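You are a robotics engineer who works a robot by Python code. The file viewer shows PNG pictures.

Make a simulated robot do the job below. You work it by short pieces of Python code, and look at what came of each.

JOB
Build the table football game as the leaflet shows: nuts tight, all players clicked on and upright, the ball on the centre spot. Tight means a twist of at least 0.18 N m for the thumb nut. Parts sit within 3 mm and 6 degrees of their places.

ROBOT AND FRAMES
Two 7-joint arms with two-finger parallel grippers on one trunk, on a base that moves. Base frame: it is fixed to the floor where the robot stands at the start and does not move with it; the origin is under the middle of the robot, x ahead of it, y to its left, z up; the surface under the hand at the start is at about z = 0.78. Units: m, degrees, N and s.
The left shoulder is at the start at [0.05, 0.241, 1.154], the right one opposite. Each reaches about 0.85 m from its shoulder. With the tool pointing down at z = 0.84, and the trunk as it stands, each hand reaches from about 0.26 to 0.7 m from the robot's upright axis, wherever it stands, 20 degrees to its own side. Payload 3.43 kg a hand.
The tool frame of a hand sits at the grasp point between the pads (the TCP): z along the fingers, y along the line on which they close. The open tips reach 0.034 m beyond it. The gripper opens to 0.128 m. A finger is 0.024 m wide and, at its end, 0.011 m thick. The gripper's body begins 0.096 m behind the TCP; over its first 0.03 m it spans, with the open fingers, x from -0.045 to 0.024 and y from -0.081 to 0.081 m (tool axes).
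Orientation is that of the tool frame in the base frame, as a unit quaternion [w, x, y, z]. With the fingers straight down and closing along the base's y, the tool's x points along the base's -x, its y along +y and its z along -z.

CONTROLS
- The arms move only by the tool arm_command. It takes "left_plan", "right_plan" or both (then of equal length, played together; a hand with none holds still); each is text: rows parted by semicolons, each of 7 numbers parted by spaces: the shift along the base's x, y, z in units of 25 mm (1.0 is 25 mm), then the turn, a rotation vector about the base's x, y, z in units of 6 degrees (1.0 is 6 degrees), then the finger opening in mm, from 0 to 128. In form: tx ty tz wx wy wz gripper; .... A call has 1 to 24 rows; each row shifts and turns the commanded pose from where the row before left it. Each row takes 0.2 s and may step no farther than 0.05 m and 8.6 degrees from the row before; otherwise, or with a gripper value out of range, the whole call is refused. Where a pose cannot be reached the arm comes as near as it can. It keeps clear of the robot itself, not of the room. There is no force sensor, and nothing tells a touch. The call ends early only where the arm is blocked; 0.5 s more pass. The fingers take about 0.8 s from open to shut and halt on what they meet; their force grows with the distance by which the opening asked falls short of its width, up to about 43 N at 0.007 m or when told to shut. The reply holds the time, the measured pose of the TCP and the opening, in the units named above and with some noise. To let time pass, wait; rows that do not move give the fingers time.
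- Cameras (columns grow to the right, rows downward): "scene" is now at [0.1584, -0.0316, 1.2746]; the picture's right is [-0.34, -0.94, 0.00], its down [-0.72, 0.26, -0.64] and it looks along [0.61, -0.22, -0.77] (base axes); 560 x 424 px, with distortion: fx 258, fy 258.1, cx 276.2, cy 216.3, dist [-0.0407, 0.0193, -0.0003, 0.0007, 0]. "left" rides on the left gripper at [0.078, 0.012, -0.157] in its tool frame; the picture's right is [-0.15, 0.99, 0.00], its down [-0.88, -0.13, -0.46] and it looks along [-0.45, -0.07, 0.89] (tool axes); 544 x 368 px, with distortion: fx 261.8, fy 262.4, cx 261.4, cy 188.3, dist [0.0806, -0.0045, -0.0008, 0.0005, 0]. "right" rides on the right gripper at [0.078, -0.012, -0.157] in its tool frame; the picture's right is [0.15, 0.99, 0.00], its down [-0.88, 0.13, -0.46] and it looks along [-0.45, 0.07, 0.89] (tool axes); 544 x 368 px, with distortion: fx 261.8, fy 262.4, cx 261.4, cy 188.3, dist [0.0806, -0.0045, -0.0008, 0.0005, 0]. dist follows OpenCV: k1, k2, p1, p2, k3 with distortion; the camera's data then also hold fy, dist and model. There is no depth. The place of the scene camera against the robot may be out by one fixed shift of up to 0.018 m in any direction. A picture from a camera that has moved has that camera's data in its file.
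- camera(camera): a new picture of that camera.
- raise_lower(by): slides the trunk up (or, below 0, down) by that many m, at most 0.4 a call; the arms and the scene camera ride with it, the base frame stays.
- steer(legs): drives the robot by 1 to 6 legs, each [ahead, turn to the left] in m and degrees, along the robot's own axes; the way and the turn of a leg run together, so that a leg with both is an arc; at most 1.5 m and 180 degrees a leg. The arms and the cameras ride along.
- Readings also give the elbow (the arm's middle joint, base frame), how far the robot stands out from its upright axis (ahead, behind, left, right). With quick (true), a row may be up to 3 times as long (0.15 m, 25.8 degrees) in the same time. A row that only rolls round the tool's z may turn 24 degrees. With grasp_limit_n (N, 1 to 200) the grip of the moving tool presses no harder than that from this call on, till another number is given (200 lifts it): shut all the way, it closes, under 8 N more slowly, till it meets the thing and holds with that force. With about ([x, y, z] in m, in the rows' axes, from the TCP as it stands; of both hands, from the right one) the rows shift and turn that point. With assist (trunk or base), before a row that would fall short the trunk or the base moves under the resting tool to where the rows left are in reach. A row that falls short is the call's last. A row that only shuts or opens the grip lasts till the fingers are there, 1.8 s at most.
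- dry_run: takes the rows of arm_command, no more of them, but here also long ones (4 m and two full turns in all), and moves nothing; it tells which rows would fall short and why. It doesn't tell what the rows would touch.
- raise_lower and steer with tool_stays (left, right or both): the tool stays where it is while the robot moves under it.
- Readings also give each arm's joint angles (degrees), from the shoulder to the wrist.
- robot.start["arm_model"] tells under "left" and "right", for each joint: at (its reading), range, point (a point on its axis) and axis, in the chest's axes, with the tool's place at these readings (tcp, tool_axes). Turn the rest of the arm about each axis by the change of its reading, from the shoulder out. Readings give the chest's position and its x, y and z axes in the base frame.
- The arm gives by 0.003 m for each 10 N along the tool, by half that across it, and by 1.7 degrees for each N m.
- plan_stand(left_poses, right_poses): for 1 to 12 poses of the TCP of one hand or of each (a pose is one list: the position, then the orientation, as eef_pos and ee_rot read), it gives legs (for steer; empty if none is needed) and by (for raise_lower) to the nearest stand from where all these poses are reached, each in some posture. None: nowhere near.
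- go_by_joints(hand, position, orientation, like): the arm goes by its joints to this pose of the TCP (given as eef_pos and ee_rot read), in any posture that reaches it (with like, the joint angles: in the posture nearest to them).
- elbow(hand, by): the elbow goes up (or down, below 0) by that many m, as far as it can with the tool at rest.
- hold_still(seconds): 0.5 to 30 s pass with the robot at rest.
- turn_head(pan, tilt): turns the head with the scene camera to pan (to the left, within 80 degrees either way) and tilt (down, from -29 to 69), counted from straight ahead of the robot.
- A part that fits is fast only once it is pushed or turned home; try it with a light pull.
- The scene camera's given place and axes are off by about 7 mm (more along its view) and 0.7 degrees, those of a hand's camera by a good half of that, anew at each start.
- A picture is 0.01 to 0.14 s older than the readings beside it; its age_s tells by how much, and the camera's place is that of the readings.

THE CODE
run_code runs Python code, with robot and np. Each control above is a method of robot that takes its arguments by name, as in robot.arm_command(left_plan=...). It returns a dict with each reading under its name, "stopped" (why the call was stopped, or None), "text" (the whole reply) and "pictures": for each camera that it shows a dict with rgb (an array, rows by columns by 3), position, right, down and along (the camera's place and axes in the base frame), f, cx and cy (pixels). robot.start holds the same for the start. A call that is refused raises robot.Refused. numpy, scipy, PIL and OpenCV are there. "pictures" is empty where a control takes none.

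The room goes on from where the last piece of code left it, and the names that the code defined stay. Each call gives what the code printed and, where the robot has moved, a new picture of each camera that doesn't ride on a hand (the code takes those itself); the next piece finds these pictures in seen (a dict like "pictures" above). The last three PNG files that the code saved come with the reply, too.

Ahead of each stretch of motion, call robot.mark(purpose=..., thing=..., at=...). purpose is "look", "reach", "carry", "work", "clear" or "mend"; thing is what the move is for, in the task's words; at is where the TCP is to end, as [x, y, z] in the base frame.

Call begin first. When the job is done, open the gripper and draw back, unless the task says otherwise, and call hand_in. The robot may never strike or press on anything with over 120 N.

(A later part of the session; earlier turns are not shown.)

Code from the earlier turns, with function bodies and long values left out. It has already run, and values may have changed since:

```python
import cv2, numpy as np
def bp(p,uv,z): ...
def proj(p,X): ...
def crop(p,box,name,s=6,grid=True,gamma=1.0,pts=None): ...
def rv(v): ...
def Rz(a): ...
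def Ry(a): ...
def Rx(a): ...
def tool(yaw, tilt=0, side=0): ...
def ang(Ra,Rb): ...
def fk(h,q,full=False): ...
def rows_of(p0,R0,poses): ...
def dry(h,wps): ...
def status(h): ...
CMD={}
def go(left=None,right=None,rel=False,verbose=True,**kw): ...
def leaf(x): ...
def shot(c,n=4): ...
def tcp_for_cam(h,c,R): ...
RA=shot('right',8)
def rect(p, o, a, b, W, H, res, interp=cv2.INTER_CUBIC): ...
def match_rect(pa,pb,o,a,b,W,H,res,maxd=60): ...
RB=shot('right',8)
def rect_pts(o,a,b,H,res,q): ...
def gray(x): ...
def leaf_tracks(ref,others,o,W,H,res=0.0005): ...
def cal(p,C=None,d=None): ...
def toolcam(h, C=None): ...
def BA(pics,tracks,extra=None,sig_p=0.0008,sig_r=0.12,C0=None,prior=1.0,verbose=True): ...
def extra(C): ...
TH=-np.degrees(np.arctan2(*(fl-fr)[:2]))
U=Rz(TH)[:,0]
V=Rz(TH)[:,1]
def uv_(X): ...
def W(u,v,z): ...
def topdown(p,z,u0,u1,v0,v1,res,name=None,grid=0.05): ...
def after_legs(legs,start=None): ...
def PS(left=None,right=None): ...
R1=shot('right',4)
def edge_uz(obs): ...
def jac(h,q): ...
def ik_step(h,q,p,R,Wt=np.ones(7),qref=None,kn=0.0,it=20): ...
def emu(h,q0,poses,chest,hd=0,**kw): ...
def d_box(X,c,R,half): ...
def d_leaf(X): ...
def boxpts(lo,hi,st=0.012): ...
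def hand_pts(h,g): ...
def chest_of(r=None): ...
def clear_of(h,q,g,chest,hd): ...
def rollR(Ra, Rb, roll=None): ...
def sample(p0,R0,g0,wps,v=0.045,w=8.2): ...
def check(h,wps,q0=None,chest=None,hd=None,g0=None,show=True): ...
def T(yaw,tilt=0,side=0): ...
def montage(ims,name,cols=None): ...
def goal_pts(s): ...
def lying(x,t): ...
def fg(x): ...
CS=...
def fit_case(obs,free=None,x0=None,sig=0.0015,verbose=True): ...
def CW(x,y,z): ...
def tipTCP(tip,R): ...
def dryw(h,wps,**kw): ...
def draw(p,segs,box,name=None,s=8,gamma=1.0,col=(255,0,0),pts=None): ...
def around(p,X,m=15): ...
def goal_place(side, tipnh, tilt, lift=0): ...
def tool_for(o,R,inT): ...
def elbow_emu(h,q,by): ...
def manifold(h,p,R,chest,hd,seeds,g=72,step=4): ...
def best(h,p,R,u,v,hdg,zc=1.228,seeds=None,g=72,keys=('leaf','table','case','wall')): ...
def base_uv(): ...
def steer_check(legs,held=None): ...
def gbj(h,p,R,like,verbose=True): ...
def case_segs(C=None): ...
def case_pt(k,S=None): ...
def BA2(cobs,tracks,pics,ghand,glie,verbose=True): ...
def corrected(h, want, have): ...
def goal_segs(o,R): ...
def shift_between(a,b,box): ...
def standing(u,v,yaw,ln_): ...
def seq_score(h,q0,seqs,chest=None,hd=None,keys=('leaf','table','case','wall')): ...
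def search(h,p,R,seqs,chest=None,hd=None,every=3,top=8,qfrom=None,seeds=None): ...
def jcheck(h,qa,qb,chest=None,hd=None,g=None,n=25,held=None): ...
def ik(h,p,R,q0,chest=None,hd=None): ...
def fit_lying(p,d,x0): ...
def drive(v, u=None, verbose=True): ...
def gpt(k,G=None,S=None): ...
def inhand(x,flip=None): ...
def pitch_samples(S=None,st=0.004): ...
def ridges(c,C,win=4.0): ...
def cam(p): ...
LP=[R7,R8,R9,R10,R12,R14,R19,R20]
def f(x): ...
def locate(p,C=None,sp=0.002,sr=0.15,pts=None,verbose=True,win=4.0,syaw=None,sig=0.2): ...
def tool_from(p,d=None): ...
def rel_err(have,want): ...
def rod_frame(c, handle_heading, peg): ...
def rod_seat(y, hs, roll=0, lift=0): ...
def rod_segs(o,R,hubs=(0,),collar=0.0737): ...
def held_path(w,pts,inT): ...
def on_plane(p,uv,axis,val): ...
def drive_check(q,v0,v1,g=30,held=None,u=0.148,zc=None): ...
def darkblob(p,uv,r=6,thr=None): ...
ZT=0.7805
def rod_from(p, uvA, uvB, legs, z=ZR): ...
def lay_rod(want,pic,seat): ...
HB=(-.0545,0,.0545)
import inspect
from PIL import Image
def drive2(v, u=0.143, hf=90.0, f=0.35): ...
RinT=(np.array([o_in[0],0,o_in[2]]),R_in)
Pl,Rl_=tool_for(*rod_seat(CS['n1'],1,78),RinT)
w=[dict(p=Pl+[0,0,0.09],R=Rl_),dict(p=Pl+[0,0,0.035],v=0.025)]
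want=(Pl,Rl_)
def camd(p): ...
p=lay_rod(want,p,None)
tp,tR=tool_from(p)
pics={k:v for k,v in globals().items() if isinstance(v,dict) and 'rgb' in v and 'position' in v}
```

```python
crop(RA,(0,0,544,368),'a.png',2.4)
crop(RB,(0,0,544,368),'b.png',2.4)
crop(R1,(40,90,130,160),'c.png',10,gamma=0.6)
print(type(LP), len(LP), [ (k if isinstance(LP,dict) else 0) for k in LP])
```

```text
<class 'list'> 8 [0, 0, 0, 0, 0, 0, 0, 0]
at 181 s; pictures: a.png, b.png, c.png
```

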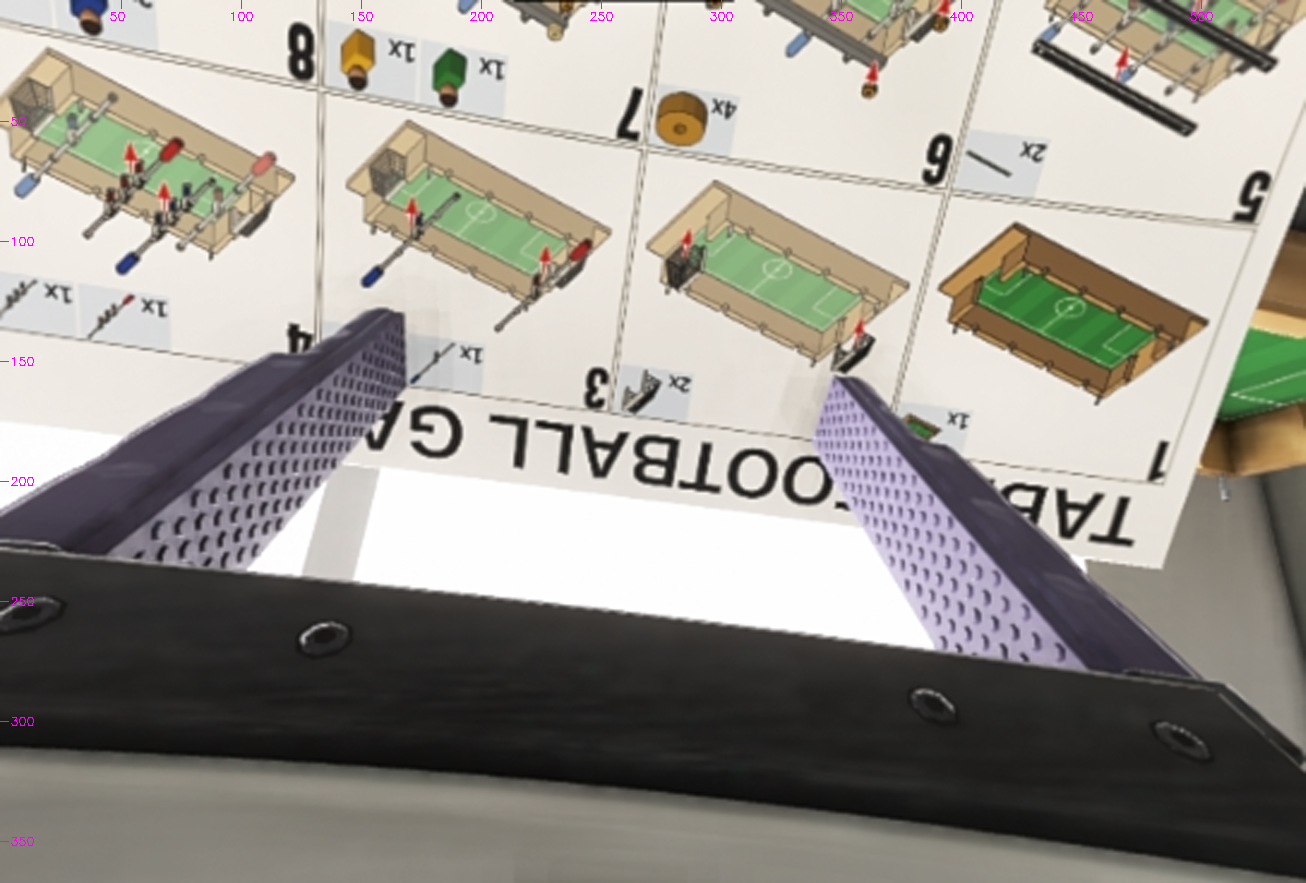

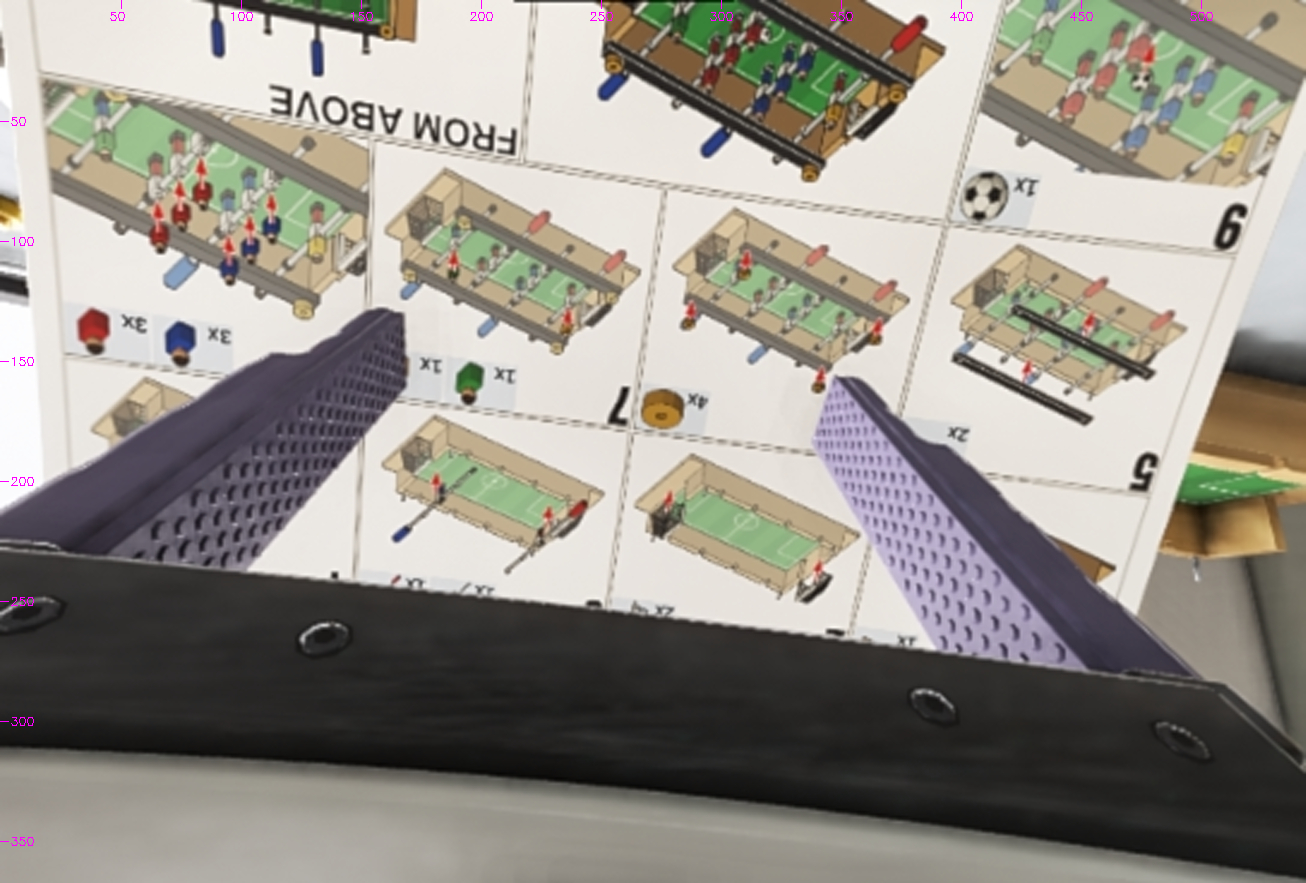

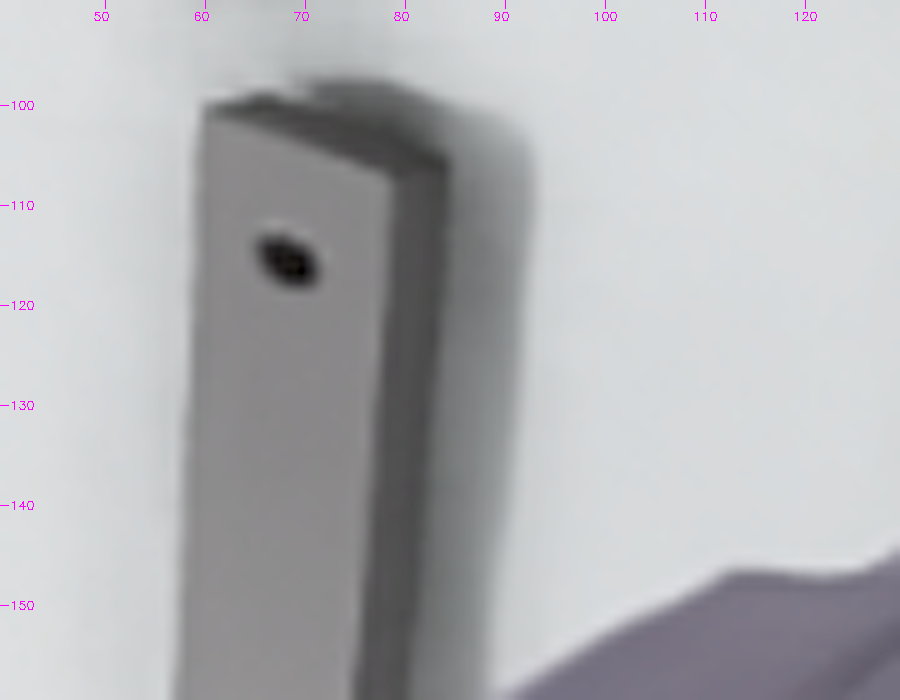

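```python
u0,v0,_=base_uv()
Pn,Rn=CMD['right']
w_rel=[dict(p=Pn+[0,0,-0.001],n=1,blend=0),dict(g=24,n=1,gnow=True)]
Ptr=W(0.74,v0+0.30,1.14);Rtr=T(180,0,-35)
w_up=[dict(p=Pn-Rn[:,2]*0.06),dict(p=Ptr,R=Rtr,g=50)]
q1=check('right',w_up,g0=24)
drive_check(q1,v0,-0.75,g=50)
railpts=np.array([[x,y,z] for x in np.linspace(-.19,.19,9) for y in(-.011,.011) for z in(-.006,.006)])
for vr in(-0.62,-0.68,-0.74):
  for t in(0,12):
    ch=W(0.144,vr,1.228);Rg=T(180,t);Pg=tipTCP(W(0.6645,-0.461,ZT+0.002),Rg)
    w=[dict(p=W(0.70,-0.461,1.02),R=Rg),dict(p=Pg+[0,0,0.05]),dict(p=Pg,v=0.03)]
    print(vr,t);q2=check('right',w,q0=q1,chest=ch,hd=TH+90,g0=50)
    w=[dict(p=Pg+[0,0,0.08]),dict(p=W(0.78,-0.45,1.0),R=T(140,t+3)),dict(p=W(0.82,vr+0.3,1.08),R=T(90,t+8))]
    q3=check('right',w,q0=q2,chest=ch,hd=TH+90,g0=22)
    Rp=T(90+1.87,t);Pp=tipTCP(CW(0.1068,0,0.067+0.002),Rp)
    q4=check('right',[dict(p=Pp+[0,0,0.06],R=Rp),dict(p=Pp,v=0.03)],q0=q3,chest=W(0.143,0.26,1.228),hd=TH+90,g0=22)
```

```text
right rows 8 max err 0.0000 q end [  75.  127.  -65.  109.  112.  -65. -107.] elbow [0.642 0.064 1.284] limit margin [95. 20. 61. 35. 52. 50. 46.]
   min clearance {'leaf': '0.121@0', 'table': '0.187@0', 'case': '0.094@0', 'wall': '0.201@0', 'fleaf': '0.254@7', 'ftable': '0.076@0'}
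   drive {'leaf': 0.132, 'table': 0.389, 'case': 0.305, 'wall': 0.306, 'fleaf': 0.049, 'ftable': 0.31}
-0.62 0
right rows 11 max err 0.0000 q end [  58.  113. -108.  118.   76.  -43.  -80.] elbow [ 0.678 -0.661  1.277] limit margin [96. 14. 39. 20. 52. 41. 66.]
   min clearance {'leaf': '0.168@10', 'table': '0.132@10', 'case': '0.702@10', 'wall': '0.314@0', 'fleaf': '0.108@0', 'ftable': '0.002@10'}
right rows 14 max err 0.0000 q end [ 51. 107. -49.  80. 103. -87. -23.] elbow [ 0.686 -0.621  1.285] limit margin [108.  20.  42.  20.  56.  28.  85.]
   min clearance {'leaf': '0.164@13', 'table': '0.155@0', 'case': '0.681@13', 'wall': '0.250@13', 'fleaf': '0.128@13', 'ftable': '0.025@0'}
right rows 8 max err 0.0000 q end [ 42.  85. -64.  38. 105. -74. -52.] elbow [0.691 0.348 1.199] limit margin [108.  41.  83.  36.  59.  29. 120.]
   min clearance {'leaf': '0.144@7', 'table': '0.201@7', 'case': '0.109@7', 'wall': '0.143@7', 'fleaf': '0.373@0', 'ftable': '0.071@7'}
-0.62 12
right rows 11 max err 0.0000 q end [  64.  112. -112.  107.  103.  -46. -108.] elbow [ 0.679 -0.664  1.265] limit margin [96. 17. 35. 31. 49. 35. 61.]
   min clearance {'leaf': '0.168@10', 'table': '0.124@10', 'case': '0.701@10', 'wall': '0.309@1', 'fleaf': '0.108@0', 'ftable': '-0.000@10'}
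right rows 14 max err 0.0000 q end [ 53. 116. -60.  86. 115. -70. -28.] elbow [ 0.67  -0.661  1.31 ] limit margin [104.  21.  39.  32.  45.  42.  65.]
   min clearance {'leaf': '0.170@0', 'table': '0.147@0', 'case': '0.702@13', 'wall': '0.236@7', 'fleaf': '0.123@13', 'ftable': '0.023@0'}
right rows 8 max err 0.0000 q end [ 50.  94. -87.  47. 130. -60. -60.] elbow [0.695 0.31  1.229] limit margin [116.  32.  60.  45.  34.  46. 112.]
   min clearance {'leaf': '0.147@7', 'table': '0.193@7', 'case': '0.101@7', 'wall': '0.142@7', 'fleaf': '0.360@1', 'ftable': '0.069@7'}
-0.68 0
right rows 11 max err 0.0000 q end [ 49. 104. -94. 113.  80. -46. -78.] elbow [ 0.691 -0.673  1.264] limit margin [97. 20. 53. 25. 53. 40. 66.]
   min clearance {'leaf': '0.168@10', 'table': '0.132@10', 'case': '0.702@10', 'wall': '0.314@0', 'fleaf': '0.153@0', 'ftable': '0.002@10'}
right rows 14 max err 0.0000 q end [ 52. 107. -50.  80. 102. -88. -23.] elbow [ 0.687 -0.681  1.283] limit margin [113.  30.  55.  26.  58.  27.  90.]
   min clearance {'leaf': '0.168@4', 'table': '0.155@0', 'case': '0.704@0', 'wall': '0.250@13', 'fleaf': '0.179@13', 'ftable': '0.025@0'}
right rows 8 max err 0.0000 q end [ 43.  85. -65.  38. 105. -74. -52.] elbow [0.691 0.348 1.2  ] limit margin [109.  41.  82.  36.  59.  29. 120.]
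   min clearance {'leaf': '0.144@7', 'table': '0.201@7', 'case': '0.109@7', 'wall': '0.143@7', 'fleaf': '0.373@0', 'ftable': '0.071@7'}
-0.68 12
right rows 11 max err 0.0000 q end [  56.  103. -100.  101.  106.  -48. -104.] elbow [ 0.691 -0.676  1.255] limit margin [97. 20. 47. 35. 50. 35. 65.]
   min clearance {'leaf': '0.168@10', 'table': '0.124@10', 'case': '0.701@10', 'wall': '0.309@1', 'fleaf': '0.153@0', 'ftable': '-0.000@10'}
right rows 14 max err 0.0000 q end [ 54. 116. -60.  86. 115. -70. -28.] elbow [ 0.671 -0.722  1.308] limit margin [109.  30.  50.  37.  46.  41.  69.]
   min clearance {'leaf': '0.170@0', 'table': '0.147@0', 'case': '0.703@0', 'wall': '0.236@7', 'fleaf': '0.174@13', 'ftable': '0.023@0'}
right rows 8 max err 0.0000 q end [ 51.  94. -88.  47. 130. -60. -60.] elbow [0.695 0.31  1.229] limit margin [116.  32.  59.  45.  34.  46. 112.]
   min clearance {'leaf': '0.147@7', 'table': '0.193@7', 'case': '0.101@7', 'wall': '0.142@7', 'fleaf': '0.360@1', 'ftable': '0.069@7'}
-0.74 0
right rows 11 max err 0.0000 q end [ 43.  96. -81. 105.  83. -52. -78.] elbow [ 0.696 -0.695  1.238] limit margin [98. 21. 66. 33. 53. 35. 67.]
   min clearance {'leaf': '0.168@10', 'table': '0.132@10', 'case': '0.702@10', 'wall': '0.314@0', 'fleaf': '0.199@1', 'ftable': '0.002@10'}
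right rows 14 max err 0.0000 q end [ 54. 106. -51.  80. 102. -88. -22.] elbow [ 0.687 -0.741  1.28 ] limit margin [111.  40.  67.  33.  61.  27.  93.]
   min clearance {'leaf': '0.168@4', 'table': '0.155@0', 'case': '0.704@0', 'wall': '0.250@13', 'fleaf': '0.219@0', 'ftable': '0.025@0'}
right rows 8 max err 0.0000 q end [ 44.  85. -66.  38. 105. -74. -52.] elbow [0.691 0.348 1.2  ] limit margin [110.  42.  81.  36.  59.  28. 120.]
   min clearance {'leaf': '0.145@7', 'table': '0.201@7', 'case': '0.109@7', 'wall': '0.143@7', 'fleaf': '0.373@0', 'ftable': '0.071@7'}
-0.74 12
right rows 11 max err 0.0000 q end [  48.   95.  -87.   94.  106.  -53. -101.] elbow [ 0.696 -0.695  1.234] limit margin [97. 21. 60. 36. 51. 32. 66.]
   min clearance {'leaf': '0.168@10', 'table': '0.124@10', 'case': '0.701@10', 'wall': '0.309@1', 'fleaf': '0.199@1', 'ftable': '-0.000@10'}
right rows 14 max err 0.0000 q end [ 55. 116. -60.  86. 114. -71. -28.] elbow [ 0.672 -0.782  1.305] limit margin [113.  31.  62.  45.  48.  39.  72.]
   min clearance {'leaf': '0.170@0', 'table': '0.147@0', 'case': '0.703@0', 'wall': '0.236@7', 'fleaf': '0.219@2', 'ftable': '0.023@0'}
right rows 8 max err 0.0000 q end [ 52.  94. -89.  47. 130. -60. -60.] elbow [0.695 0.31  1.229] limit margin [115.  32.  58.  45.  34.  45. 112.]
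   min clearance {'leaf': '0.146@7', 'table': '0.193@7', 'case': '0.101@7', 'wall': '0.142@7', 'fleaf': '0.360@1', 'ftable': '0.069@7'}
at 181 s; pictures: none, as the robot has not moved
```

```python
Ptr=W(0.74,v0+0.30,1.155);w_up=[dict(p=Pn-Rn[:,2]*0.06),dict(p=Ptr,R=Rtr,g=50)]
robot.mark(purpose='clear',thing='blue midfield rod',at=[float(x) for x in Ptr])
go(right=w_rel,rel=True)
go(right=w_up,rel=True)
pc1=shot('right',5);locate(pc1,win=6);draw(camd(pc1),case_segs(),(100,0,544,260),'r.png',3)
```

```text
right p [0.9941 0.178  0.8731] grip 23.6 q [60.6, 88.3, -88.1, 61.2, 114.8, -52.0, -128.1] elbow [0.7386, -0.0372, 1.2182] chest 1.231 | err mm [-0.8728  0.8271  0.9641] deg 0.19 rows 2 t 181.8
right p [0.8674 0.1528 1.1575] grip 49.9 q [78.1, 125.9, -63.4, 108.3, 111.0, -69.6, -105.1] elbow [0.6217, -0.1914, 1.2758] chest 1.232 | err mm [-1.395   0.7158  2.5   ] deg 0.14 rows 9 t 184.7
locate: n 236 rms 0.10 d mm [ 0.83 -1.52 -2.45] deg [ 0.05 -0.23 -0.03] sd [1.11 0.71 0.2 ]
at 185 s; pictures: scene, r.png
```

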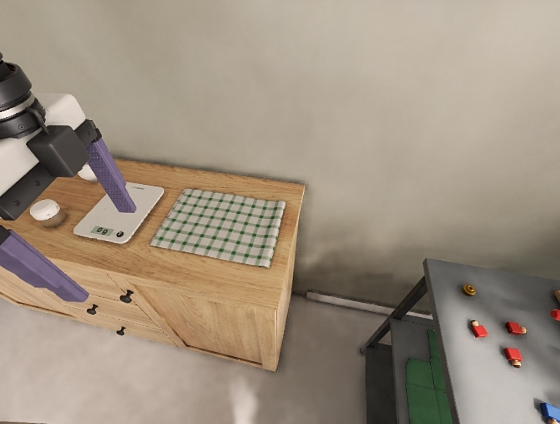

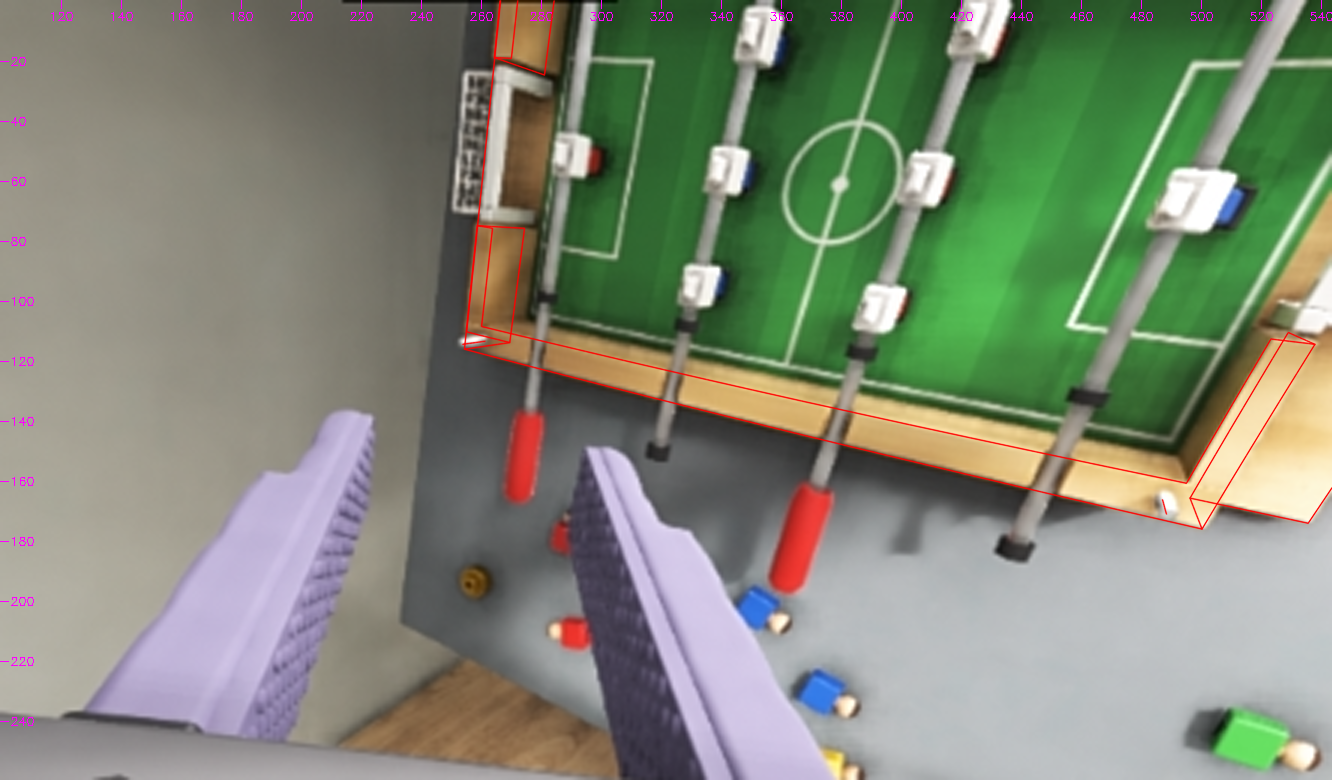

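```python
print(CS)
def stud_tiles(names,sx=None,sy=None,top=None):
    sx=sx or 0.1068;sy=sy or 0.173;top=top or 0.092;tiles=[]
    for nm in names:
        p=globals()[nm]
        try: locate(p,win=5,verbose=False)
        except Exception as e: continue
        if len(p['ob'])<60: continue
        c=camd(p)
        for a in(-1,1):
            for b in(-1,1):
                X=CW(a*sx,b*sy,0.08);uv=proj(c,X[None])[0];dist=np.linalg.norm(X-c['position'])
                if 16<uv[0]<528 and 12<uv[1]<235+(uv[0]-100)*0.08 and dist<0.42:
                    r=22;x0,y0=int(np.clip(uv[0]-r,0,544-2*r)),int(np.clip(uv[1]-r,0,368-2*r))
                    t=draw(c,[(CW(a*sx,b*sy,0.067),CW(a*sx,b*sy,top))],(x0,y0,x0+2*r,y0+2*r),None,7)
                    cv2.putText(t,'%s %d %d %.2f'%(nm,a,b,dist),(40,300),0,.55,(0,0,255),2);tiles.append(t)
    return tiles
tl=stud_tiles(['pc1','pseat2','R19','R20','R21','R24','R29','R30','R32','R37','R38','R40'])
print(len(tl))
def sheet(tl,name,nc=5):
    h,w=max(t.shape[0] for t in tl),max(t.shape[1] for t in tl);S=np.zeros((h*int(np.ceil(len(tl)/nc)),w*nc,3),np.uint8)
    for i,t in enumerate(tl): S[(i//nc)*h:(i//nc)*h+t.shape[0],(i%nc)*w:(i%nc)*w+t.shape[1]]=t
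    Image.fromarray(S).save(name)
sheet(tl[:20],'a.png')
```

```text
{'a': np.float64(0.1149457735272341), 'bl': np.float64(0.22667130757412118), 'wl': np.float64(0.18862467569634273), 't': np.float64(0.01649037260454464), 'tb': np.float64(0.012507370312798773), 'hw': np.float64(0.06703912054933356), 'gp': np.float64(0.041773480741849424), 'xs': np.float64(0.10675976329431912), 'ys': np.float64(0.17302104163242998), 'zs': np.float64(0.0919434751261135), 'xh': np.float64(0.03459611210126639), 'yh': np.float64(0.18491653161015645), 'n1': 0.0448, 'n2': 0.1345, 'te': np.float64(0.011464317286946635), 'px': np.float64(0.05008014988448235), 'py': np.float64(0.11902650605169701), 'gl': np.float64(0.172607420594729), 'tl': np.float64(0.09181444536580255), 'nw': np.float64(0.005296034179632315), 'rc': np.float64(0.02681505275839571)}
12
at 185 s; pictures: a.png
```

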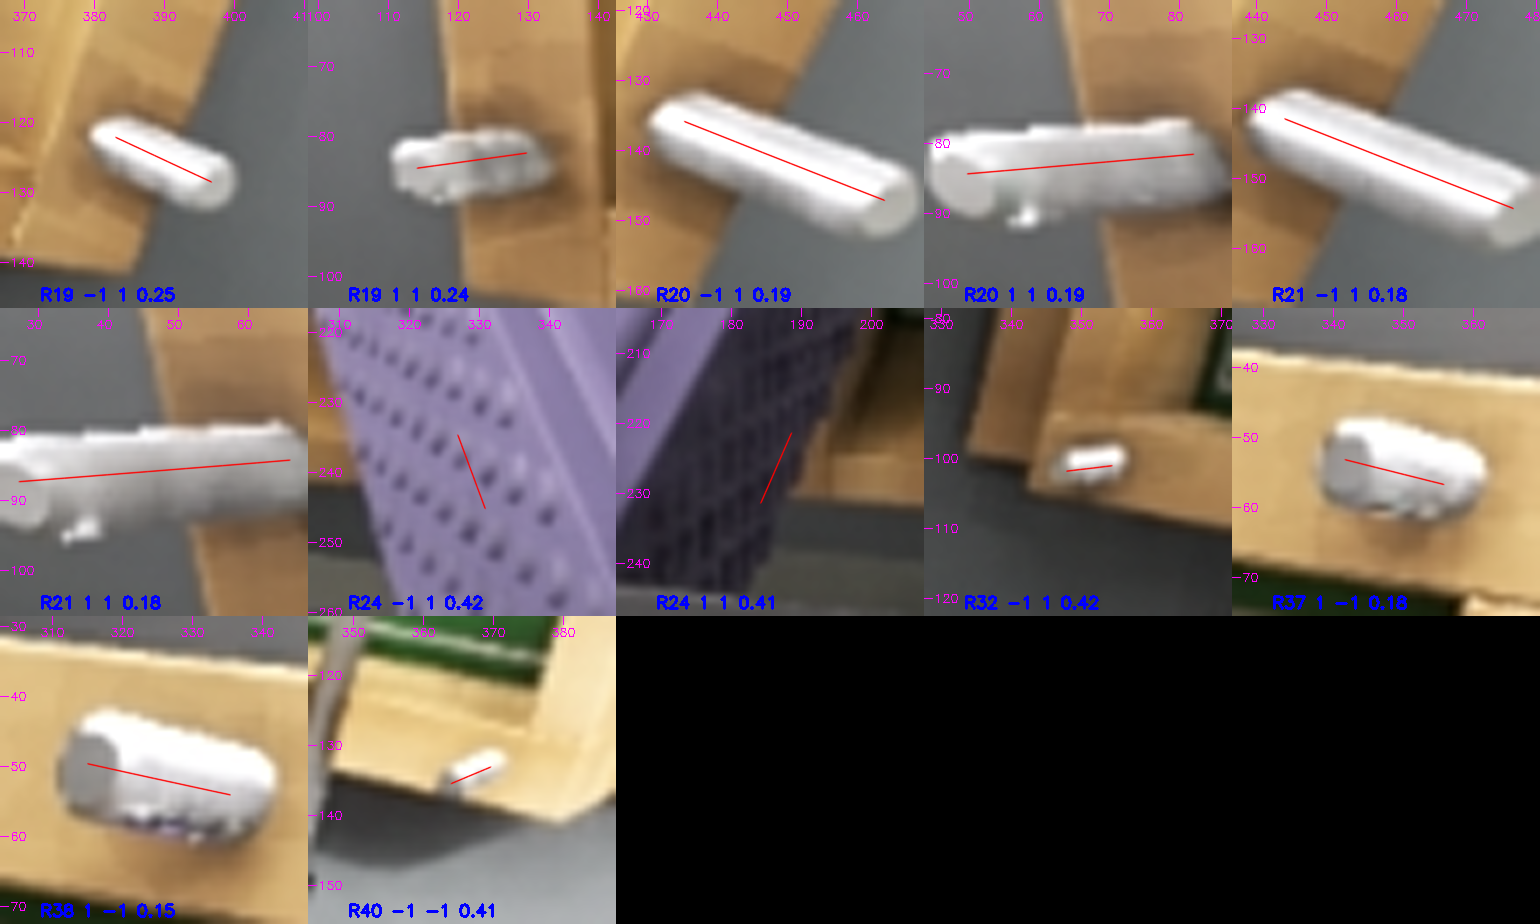

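```python
Rg=T(180,0);Pg=tipTCP(W(0.753,-0.461,ZT+0.0015),Rg)
robot.mark(purpose='reach',thing='rail',at=[float(x) for x in Pg])
drive2(-0.62,0.142,90.2)
w=[dict(p=Pg+[0,0,0.11],R=Rg,g=50)]
q2=check('right',w+[dict(p=Pg,v=0.03)]);dryw('right',w+[dict(p=Pg,v=0.03)])
```

```text
drive [[-0.8, 0.336]] None [ 0.1431 -0.6135 90.0381] t 189.2
right rows 11 max err 0.0000 q end [  67.  112. -114.  100.   92.  -45. -105.] elbow [ 0.678 -0.66   1.264] limit margin [93. 17. 33. 33. 54. 45. 63.]
   min clearance {'leaf': '0.171@4', 'table': '0.132@10', 'case': '0.702@10', 'wall': '0.297@10', 'fleaf': '0.106@1', 'ftable': '0.001@10'}
dry: every row is in reach
at 189 s; pictures: scene
```

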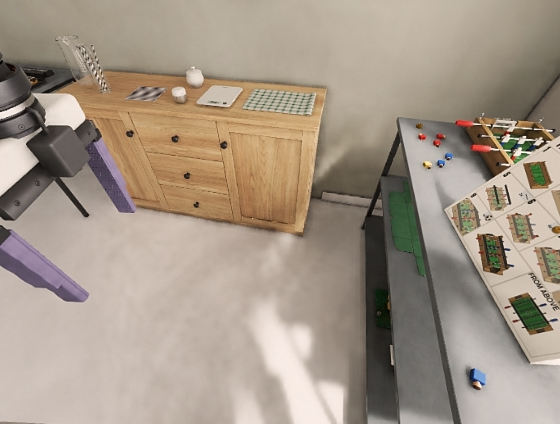

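```python
go(right=w)
pr1=shot('right',5);crop(pr1,(0,0,544,368),'r.png',2.4)
crop(pr1,(235,10,335,110),'a.png',9,gamma=0.6)
```

```text
right p [ 0.5133 -0.7184  0.9288] grip 49.9 q [66.3, 124.8, -93.9, 108.2, 96.3, -63.6, -108.8] elbow [0.3209, -0.908, 1.295] chest 1.233 | err mm [0.7454 0.5004 2.8   ] deg 0.25 rows 8 t 192.0
at 192 s; pictures: scene, r.png, a.png
```

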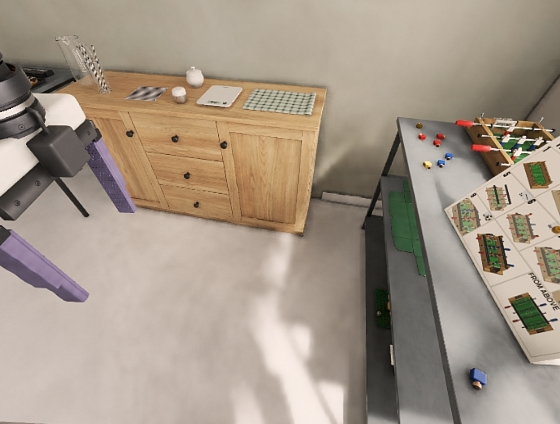

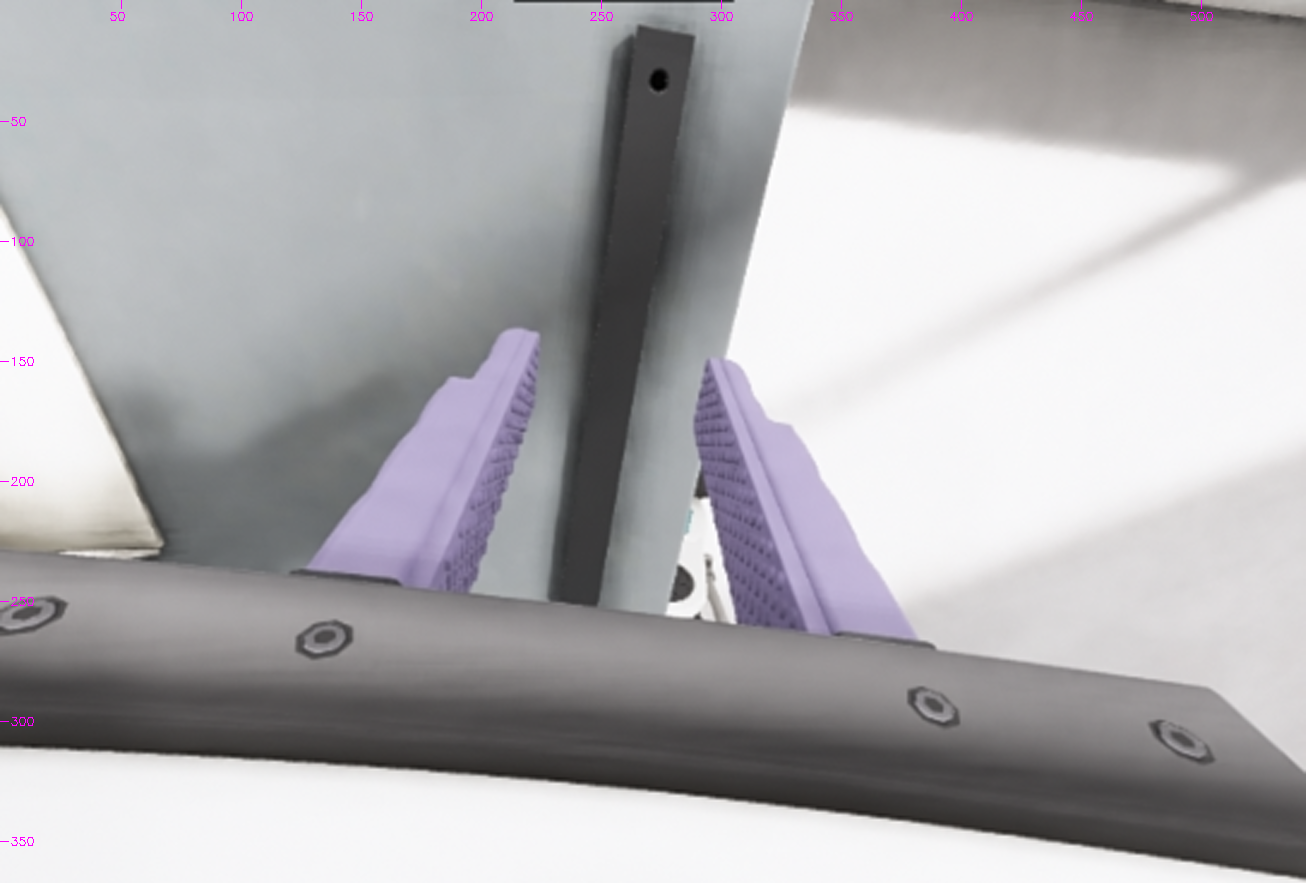

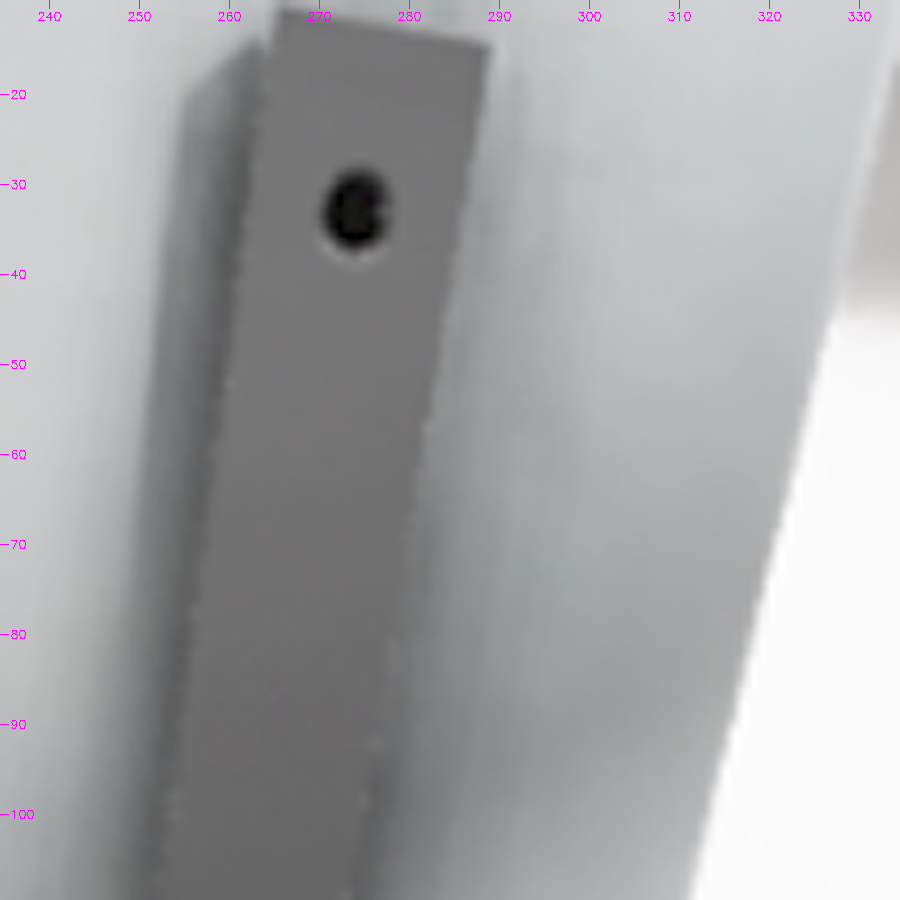

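```python
from scipy.ndimage import map_coordinates,gaussian_filter
def edge_scan(p,A,B,n=30,win=3.0,sign=0,c=None,ch=None,sig=0.7):
    # sub-pixel edge points near the projected 3D line A-B; sign>0: gets brighter toward the normal (image right of the direction A->B turned)
    c=c or cam(p);g=p['rgb'].astype(float);g=g.mean(2) if ch is None else g@np.array(ch,float);g=gaussian_filter(g,sig)
    X=np.array(A)+np.linspace(0,1,n)[:,None]*(np.array(B)-np.array(A));uv=proj(c,X);t=proj(c,X+(np.array(B)-np.array(A))*1e-3)-uv;t/=np.linalg.norm(t,axis=1)[:,None];nn=np.c_[t[:,1],-t[:,0]]
    s=np.arange(-win,win+.01,0.1);out=[]
    for i in range(n):
        if not(3<uv[i,0]<g.shape[1]-4 and 3<uv[i,1]<g.shape[0]-4): continue
        pr=np.mean([map_coordinates(g,[(uv[i,1]+s*nn[i,1]+k*t[i,1]),(uv[i,0]+s*nn[i,0]+k*t[i,0])],order=3,prefilter=False) for k in(-1,0,1)],0)
        d=np.gradient(pr)*10;d=np.abs(d) if sign==0 else d*sign;j=np.argmax(d)
        if 0<j<len(s)-1: out.append(np.r_[uv[i]+s[j]*nn[i],s[j],d[j],i/(n-1)])
    return np.array(out)
c=cam(pr1);h=darkblob(pr1,(274,33),7);print(h)
for hh in(0.010,0.012):
    print(hh,uv_(bp(c,h,ZT+hh)),[uv_(bp(c,x,ZT+hh)).round(4) for x in[(265.2,10.3),(289.2,14.5)]])
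cc=cam(R1);print([uv_(bp(cc,x,ZT+0.012)).round(4) for x in[(68.2,115.6),(60,100.3),(78.8,107.2)]],uv_(bp(cc,(84.5,105.5),ZT)))
for hh in(0.008,0.009,0.010,0.011,0.012): X=bp(cc,(78.8,107.2),ZT+hh);print(hh,proj(cc,np.array([[X[0],X[1],ZT]])))
H0=bp(c,h,ZT+0.011)
for s,sg in((1,0),(-1,0)):
    e=edge_scan(pr1,H0+V*0.011*s+U*0.012,H0+V*0.011*s-U*0.23,40,3)
    X=np.array([uv_(bp(c,x[:2],ZT+0.011)) for x in e]);k=np.polyfit(X[:,0]-0.84,X[:,1],1);print(s,k,np.degrees(k[0]),np.std(X[:,1]-np.polyval(k,X[:,0]-0.84))*1e3,e[:,3].round(0))
```

```text
[273.9641  32.9165]
0.01 [ 0.8372 -0.4628  0.7905] [array([ 0.8524, -0.4522,  0.7905]), array([ 0.8525, -0.474 ,  0.7905])]
0.012 [ 0.8371 -0.4628  0.7925] [array([ 0.8521, -0.4522,  0.7925]), array([ 0.8523, -0.4738,  0.7925])]
[array([ 0.4866, -0.46  ,  0.7925]), array([ 0.4706, -0.4696,  0.7925]), array([ 0.4707, -0.4487,  0.7925])] [ 0.4705 -0.4487  0.7805]
0.008 [[ 82.5815 106.1239]]
0.009 [[ 83.0543 105.9892]]
0.01 [[ 83.5271 105.8543]]
0.011 [[ 83.9999 105.7195]]
0.012 [[ 84.4728 105.5845]]
1 [-0.0025 -0.4521] -0.14606876407020875 0.07044567318971529 [10. 10.  8.  8.  7.]
-1 [-0.0061 -0.4742] -0.34773894340405787 0.4981105694265612 [29. 18. 14. 13. 12. 10.  6.  4.  4.  8.  9.  9. 12. 13. 16. 18. 21. 24. 25. 22. 19. 22. 27. 25. 23. 23. 24. 23. 20. 19. 21. 23. 27. 24.]
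at 192 s; pictures: none, as the robot has not moved
```

```python
Hr=bp(c,h,ZT+0.012);Rg=T(179.7,0);tip=Hr-Rg[:,0]*0.086;tip[2]=ZT+0.002;Pg=tipTCP(tip,Rg)
pe,Re=corrected('right',(Pg,Rg),tool_from(pr1));print(uv_(pe-Pg)*1e3)
go(right=[dict(p=pe+[0,0,0.025],R=Re,g=36),dict(p=pe,v=0.015)],rel=True)
pr2=shot('right',5);c2=cam(pr2);h2=darkblob(pr2,proj(c2,Hr[None])[0],10)
print(h2,uv_(bp(c2,h2,ZT+0.012)),uv_(tool_from(pr2)[0]-Pg)*1e3)
crop(pr2,(120,0,420,260),'r.png',4,gamma=0.7)
```

```text
[ 0.3187 -0.3377 -2.6175]
right p [ 0.5097 -0.7181  0.8151] grip 36.3 q [66.7, 112.4, -113.3, 100.2, 91.9, -44.3, -104.3] elbow [0.3657, -0.8728, 1.2646] chest 1.233 | err mm [-0.7884  1.7172  1.2175] deg 0.25 rows 5 t 193.4
[280.713   15.9454] [ 0.8378 -0.462   0.7925] [ 0.0796  1.9244 -1.6937]
at 193 s; pictures: scene, r.png
```

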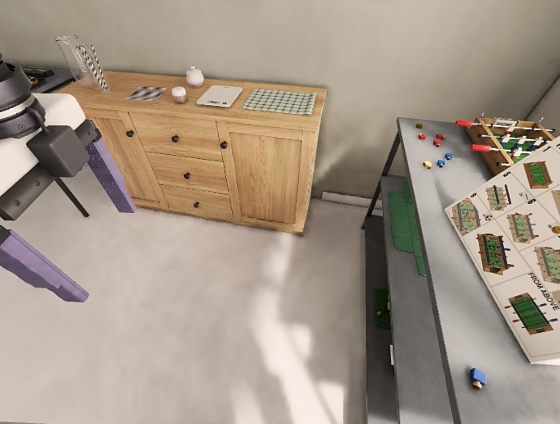

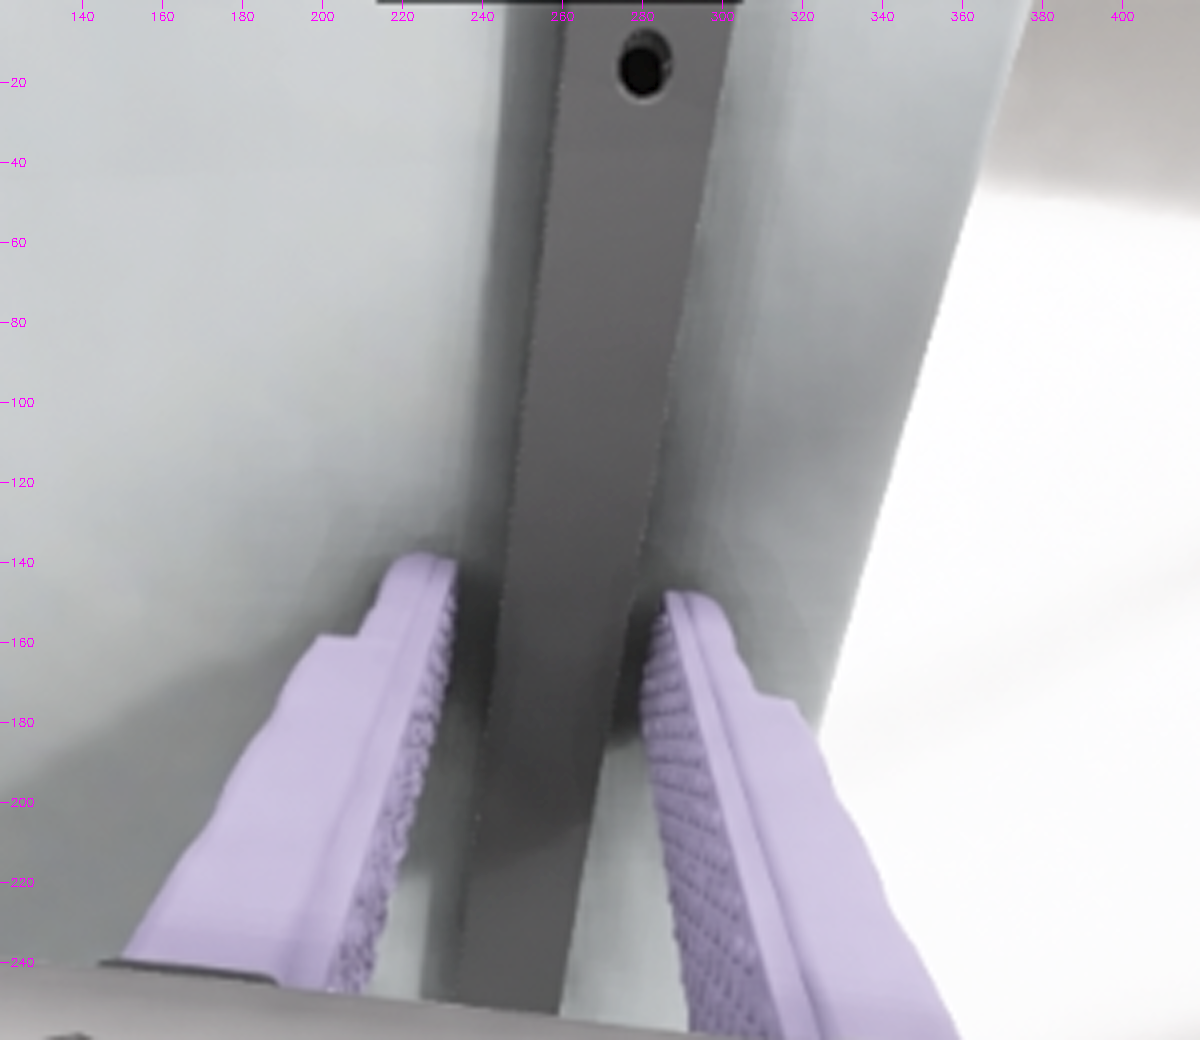

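```python
go(right=[dict(g=0,n=1,gnow=True)],rel=True,grasp_limit_n=200)
pr3=shot('right',6)
tc=toolcam('right')
def rail_edges(p,z=0.0205,x0=0.092,x1=0.022,wd=0.0215,show=True):
    out={}
    for s in(1,-1):
        e=edge_scan(p,[x0,s*wd/2,z],[x1,s*wd/2,z],24,3,c=tc);e=e[e[:,3]>0.4*np.median(e[:,3])]
        X=np.array([on_plane(tc,x[:2],np.array([0,0,z]),np.array([0,0,1.])) for x in e]);k=np.polyfit(X[:,0],X[:,1],1);r=X[:,1]-np.polyval(k,X[:,0])
        m=np.abs(r)<max(2*np.std(r),1e-4);k=np.polyfit(X[m,0],X[m,1],1);out[s]=k
        if show: print(s,'y0 %.2f slope deg %.3f rms %.3f n %d'%(k[1]*1e3,np.degrees(k[0]),np.std(r[m])*1e3,m.sum()),e[::3,3].round(0))
    return out
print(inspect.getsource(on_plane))
rail_edges(pr3);h3=darkblob(pr3,h2,10);print(h3,on_plane(tc,h3,np.array([0,0,0.0205]),np.array([0,0,1.])))
crop(pr3,(200,0,340,260),'r.png',4,gamma=0.7);crop(pr3,(255,0,305,40),'a.png',16,gamma=0.5)
```

```text
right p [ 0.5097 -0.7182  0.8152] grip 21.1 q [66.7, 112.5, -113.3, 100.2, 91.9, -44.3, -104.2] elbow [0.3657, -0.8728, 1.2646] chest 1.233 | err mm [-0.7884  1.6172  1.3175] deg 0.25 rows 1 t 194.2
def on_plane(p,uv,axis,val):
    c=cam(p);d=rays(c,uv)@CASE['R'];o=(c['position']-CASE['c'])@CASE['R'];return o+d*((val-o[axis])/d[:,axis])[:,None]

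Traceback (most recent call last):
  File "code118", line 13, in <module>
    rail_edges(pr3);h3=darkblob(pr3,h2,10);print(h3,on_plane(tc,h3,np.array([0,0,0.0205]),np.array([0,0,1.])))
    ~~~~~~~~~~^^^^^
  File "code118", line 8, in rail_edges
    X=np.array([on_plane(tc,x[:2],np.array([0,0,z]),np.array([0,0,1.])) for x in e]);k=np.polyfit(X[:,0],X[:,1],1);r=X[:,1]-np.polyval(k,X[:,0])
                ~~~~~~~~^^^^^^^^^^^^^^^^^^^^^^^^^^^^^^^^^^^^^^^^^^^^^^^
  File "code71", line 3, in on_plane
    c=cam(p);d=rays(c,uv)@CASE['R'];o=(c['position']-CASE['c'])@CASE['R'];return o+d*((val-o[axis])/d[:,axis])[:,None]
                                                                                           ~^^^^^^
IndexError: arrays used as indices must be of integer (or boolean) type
at 194 s; pictures: scene
```

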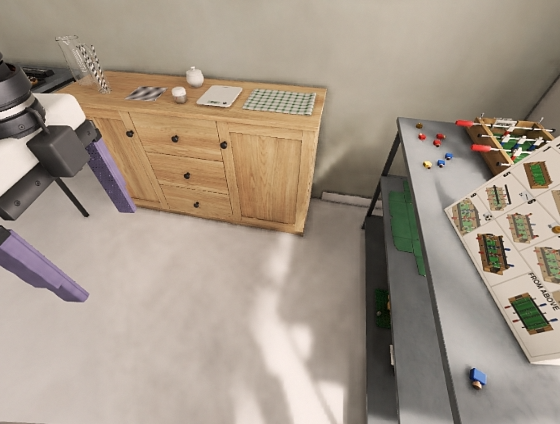

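```python
def rail_edges(p,z=0.0235,x0=0.092,x1=0.018,wd=0.0215,show=True):
    out={}
    for s in(1,-1):
        e=edge_scan(p,[x0,s*wd/2,z],[x1,s*wd/2,z],24,3,c=tc);e=e[e[:,3]>0.4*np.median(e[:,3])]
        X=np.array([bp(tc,x[:2],z) for x in e]);k=np.polyfit(X[:,0],X[:,1],1);r=X[:,1]-np.polyval(k,X[:,0])
        m=np.abs(r)<max(2*np.std(r),1e-4);k=np.polyfit(X[m,0],X[m,1],1);out[s]=k
        if show: print(s,'y0 %.2f slope deg %.3f rms %.3f n %d'%(k[1]*1e3,np.degrees(k[0]),np.std(r[m])*1e3,m.sum()),e[::3,3].round(0))
    return out
rail_edges(pr3);h3=darkblob(pr3,h2,10);print(h3,bp(tc,h3,0.0235))
crop(pr3,(200,0,340,260),'r.png',4,gamma=0.7);crop(pr3,(255,0,305,40),'a.png',16,gamma=0.5)
```

```text
1 y0 11.22 slope deg -0.611 rms 0.067 n 14 [21. 16.  9.  9.  4.]
-1 y0 -10.69 slope deg -0.464 rms 0.102 n 21 [ 9. 10. 10.  8.  7.  8.  4.  4.]
[278.1859  15.5855] [ 0.0866 -0.0006  0.0235]
at 194 s; pictures: r.png, a.png
```

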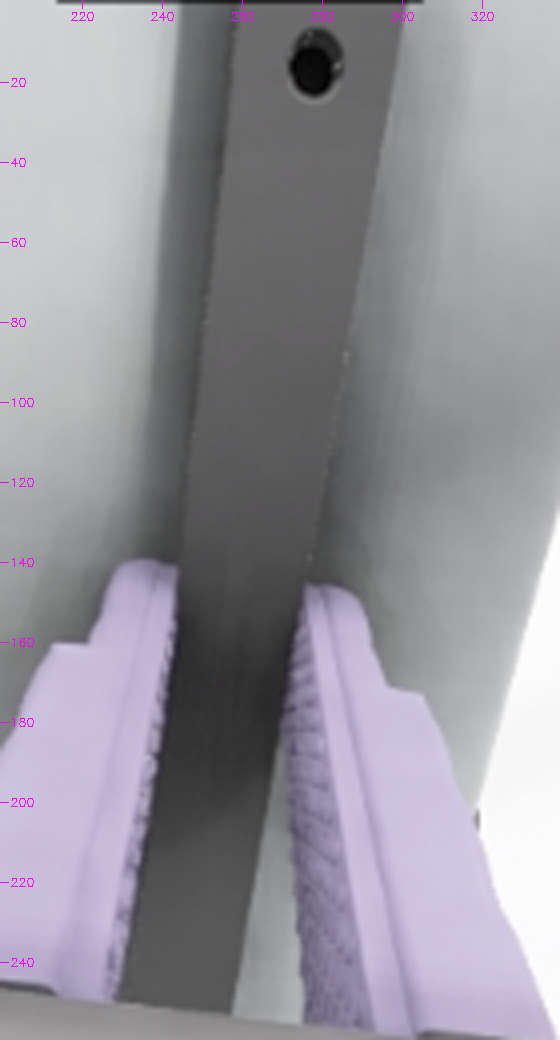

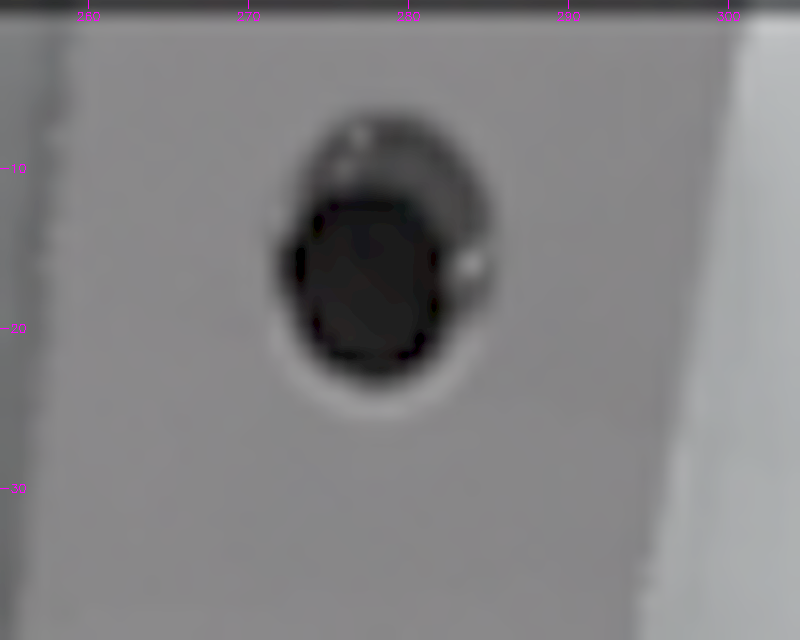

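```python
def rail_pts(xh=0.086,z=0.0235): return np.array([[x,y,zz] for x in np.linspace(xh+0.016,xh-0.362,14) for y in(-.011,.011) for zz in(z,z+0.012)])
I3=(np.zeros(3),np.eye(3))
Rp=T(90+1.87,0);Pp=CW(0.1068,-0.173+0.086,0.067+0.012+0.0235)
robot.mark(purpose='carry',thing='rail',at=[float(x) for x in Pp])
go(right=[dict(p=CMD['right'][0]+[0,0,0.05],v=0.02)],rel=True)
pr4=shot('right',6);rail_edges(pr4);h4=darkblob(pr4,h2,10);print(h4)
crop(pr4,(120,0,420,260),'r.png',4,gamma=0.7)
u0,v0,_=base_uv()
wl=[dict(p=W(0.80,-0.50,0.96),R=T(150,0)),dict(p=W(0.86,-0.47,1.03),R=T(110,0)),dict(p=W(0.85,v0+0.27,1.05),R=T(91.87,0))]
q1=check('right',wl);held_path(wl,rail_pts(),I3);dryw('right',wl)
drive_check(q1,v0,0.24,g=21,held=rail_pts())
```

```text
right p [ 0.5106 -0.7191  0.8666] grip 21.1 q [65.5, 119.0, -104.0, 105.3, 92.8, -52.7, -105.4] elbow [0.3432, -0.8912, 1.2835] chest 1.233 | err mm [0.1116 0.7172 2.7175] deg 0.17 rows 4 t 195.4
1 y0 10.89 slope deg -0.344 rms 0.039 n 23 [48. 42. 34. 32. 25. 19. 24. 30.]
-1 y0 -10.77 slope deg -0.421 rms 0.055 n 22 [47. 44. 40. 41. 31. 31. 22. 20.]
[280.6558  10.1031]
right rows 13 max err 0.0000 q end [ 49. 103. -52.  72.  99. -91. -30.] elbow [ 0.69  -0.598  1.279] limit margin [104.  19.  45.  39.  56.  24.  68.]
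   min clearance {'leaf': '0.153@12', 'table': '0.195@0', 'case': '0.678@12', 'wall': '0.206@9', 'fleaf': '0.175@12', 'ftable': '0.065@0'}
held to case box [0.772 0.758 0.729 0.698 0.662 0.625 0.593 0.567 0.547 0.515 0.474 0.437 0.418] leaf 0.022
dry: every row is in reach
   drive {'leaf': 0.12, 'table': 0.366, 'case': 0.273, 'wall': 0.214, 'fleaf': 0.111, 'ftable': 0.235, 'heldleaf': 0.119, 'heldcase': 0.14}
at 195 s; pictures: scene, r.png
```

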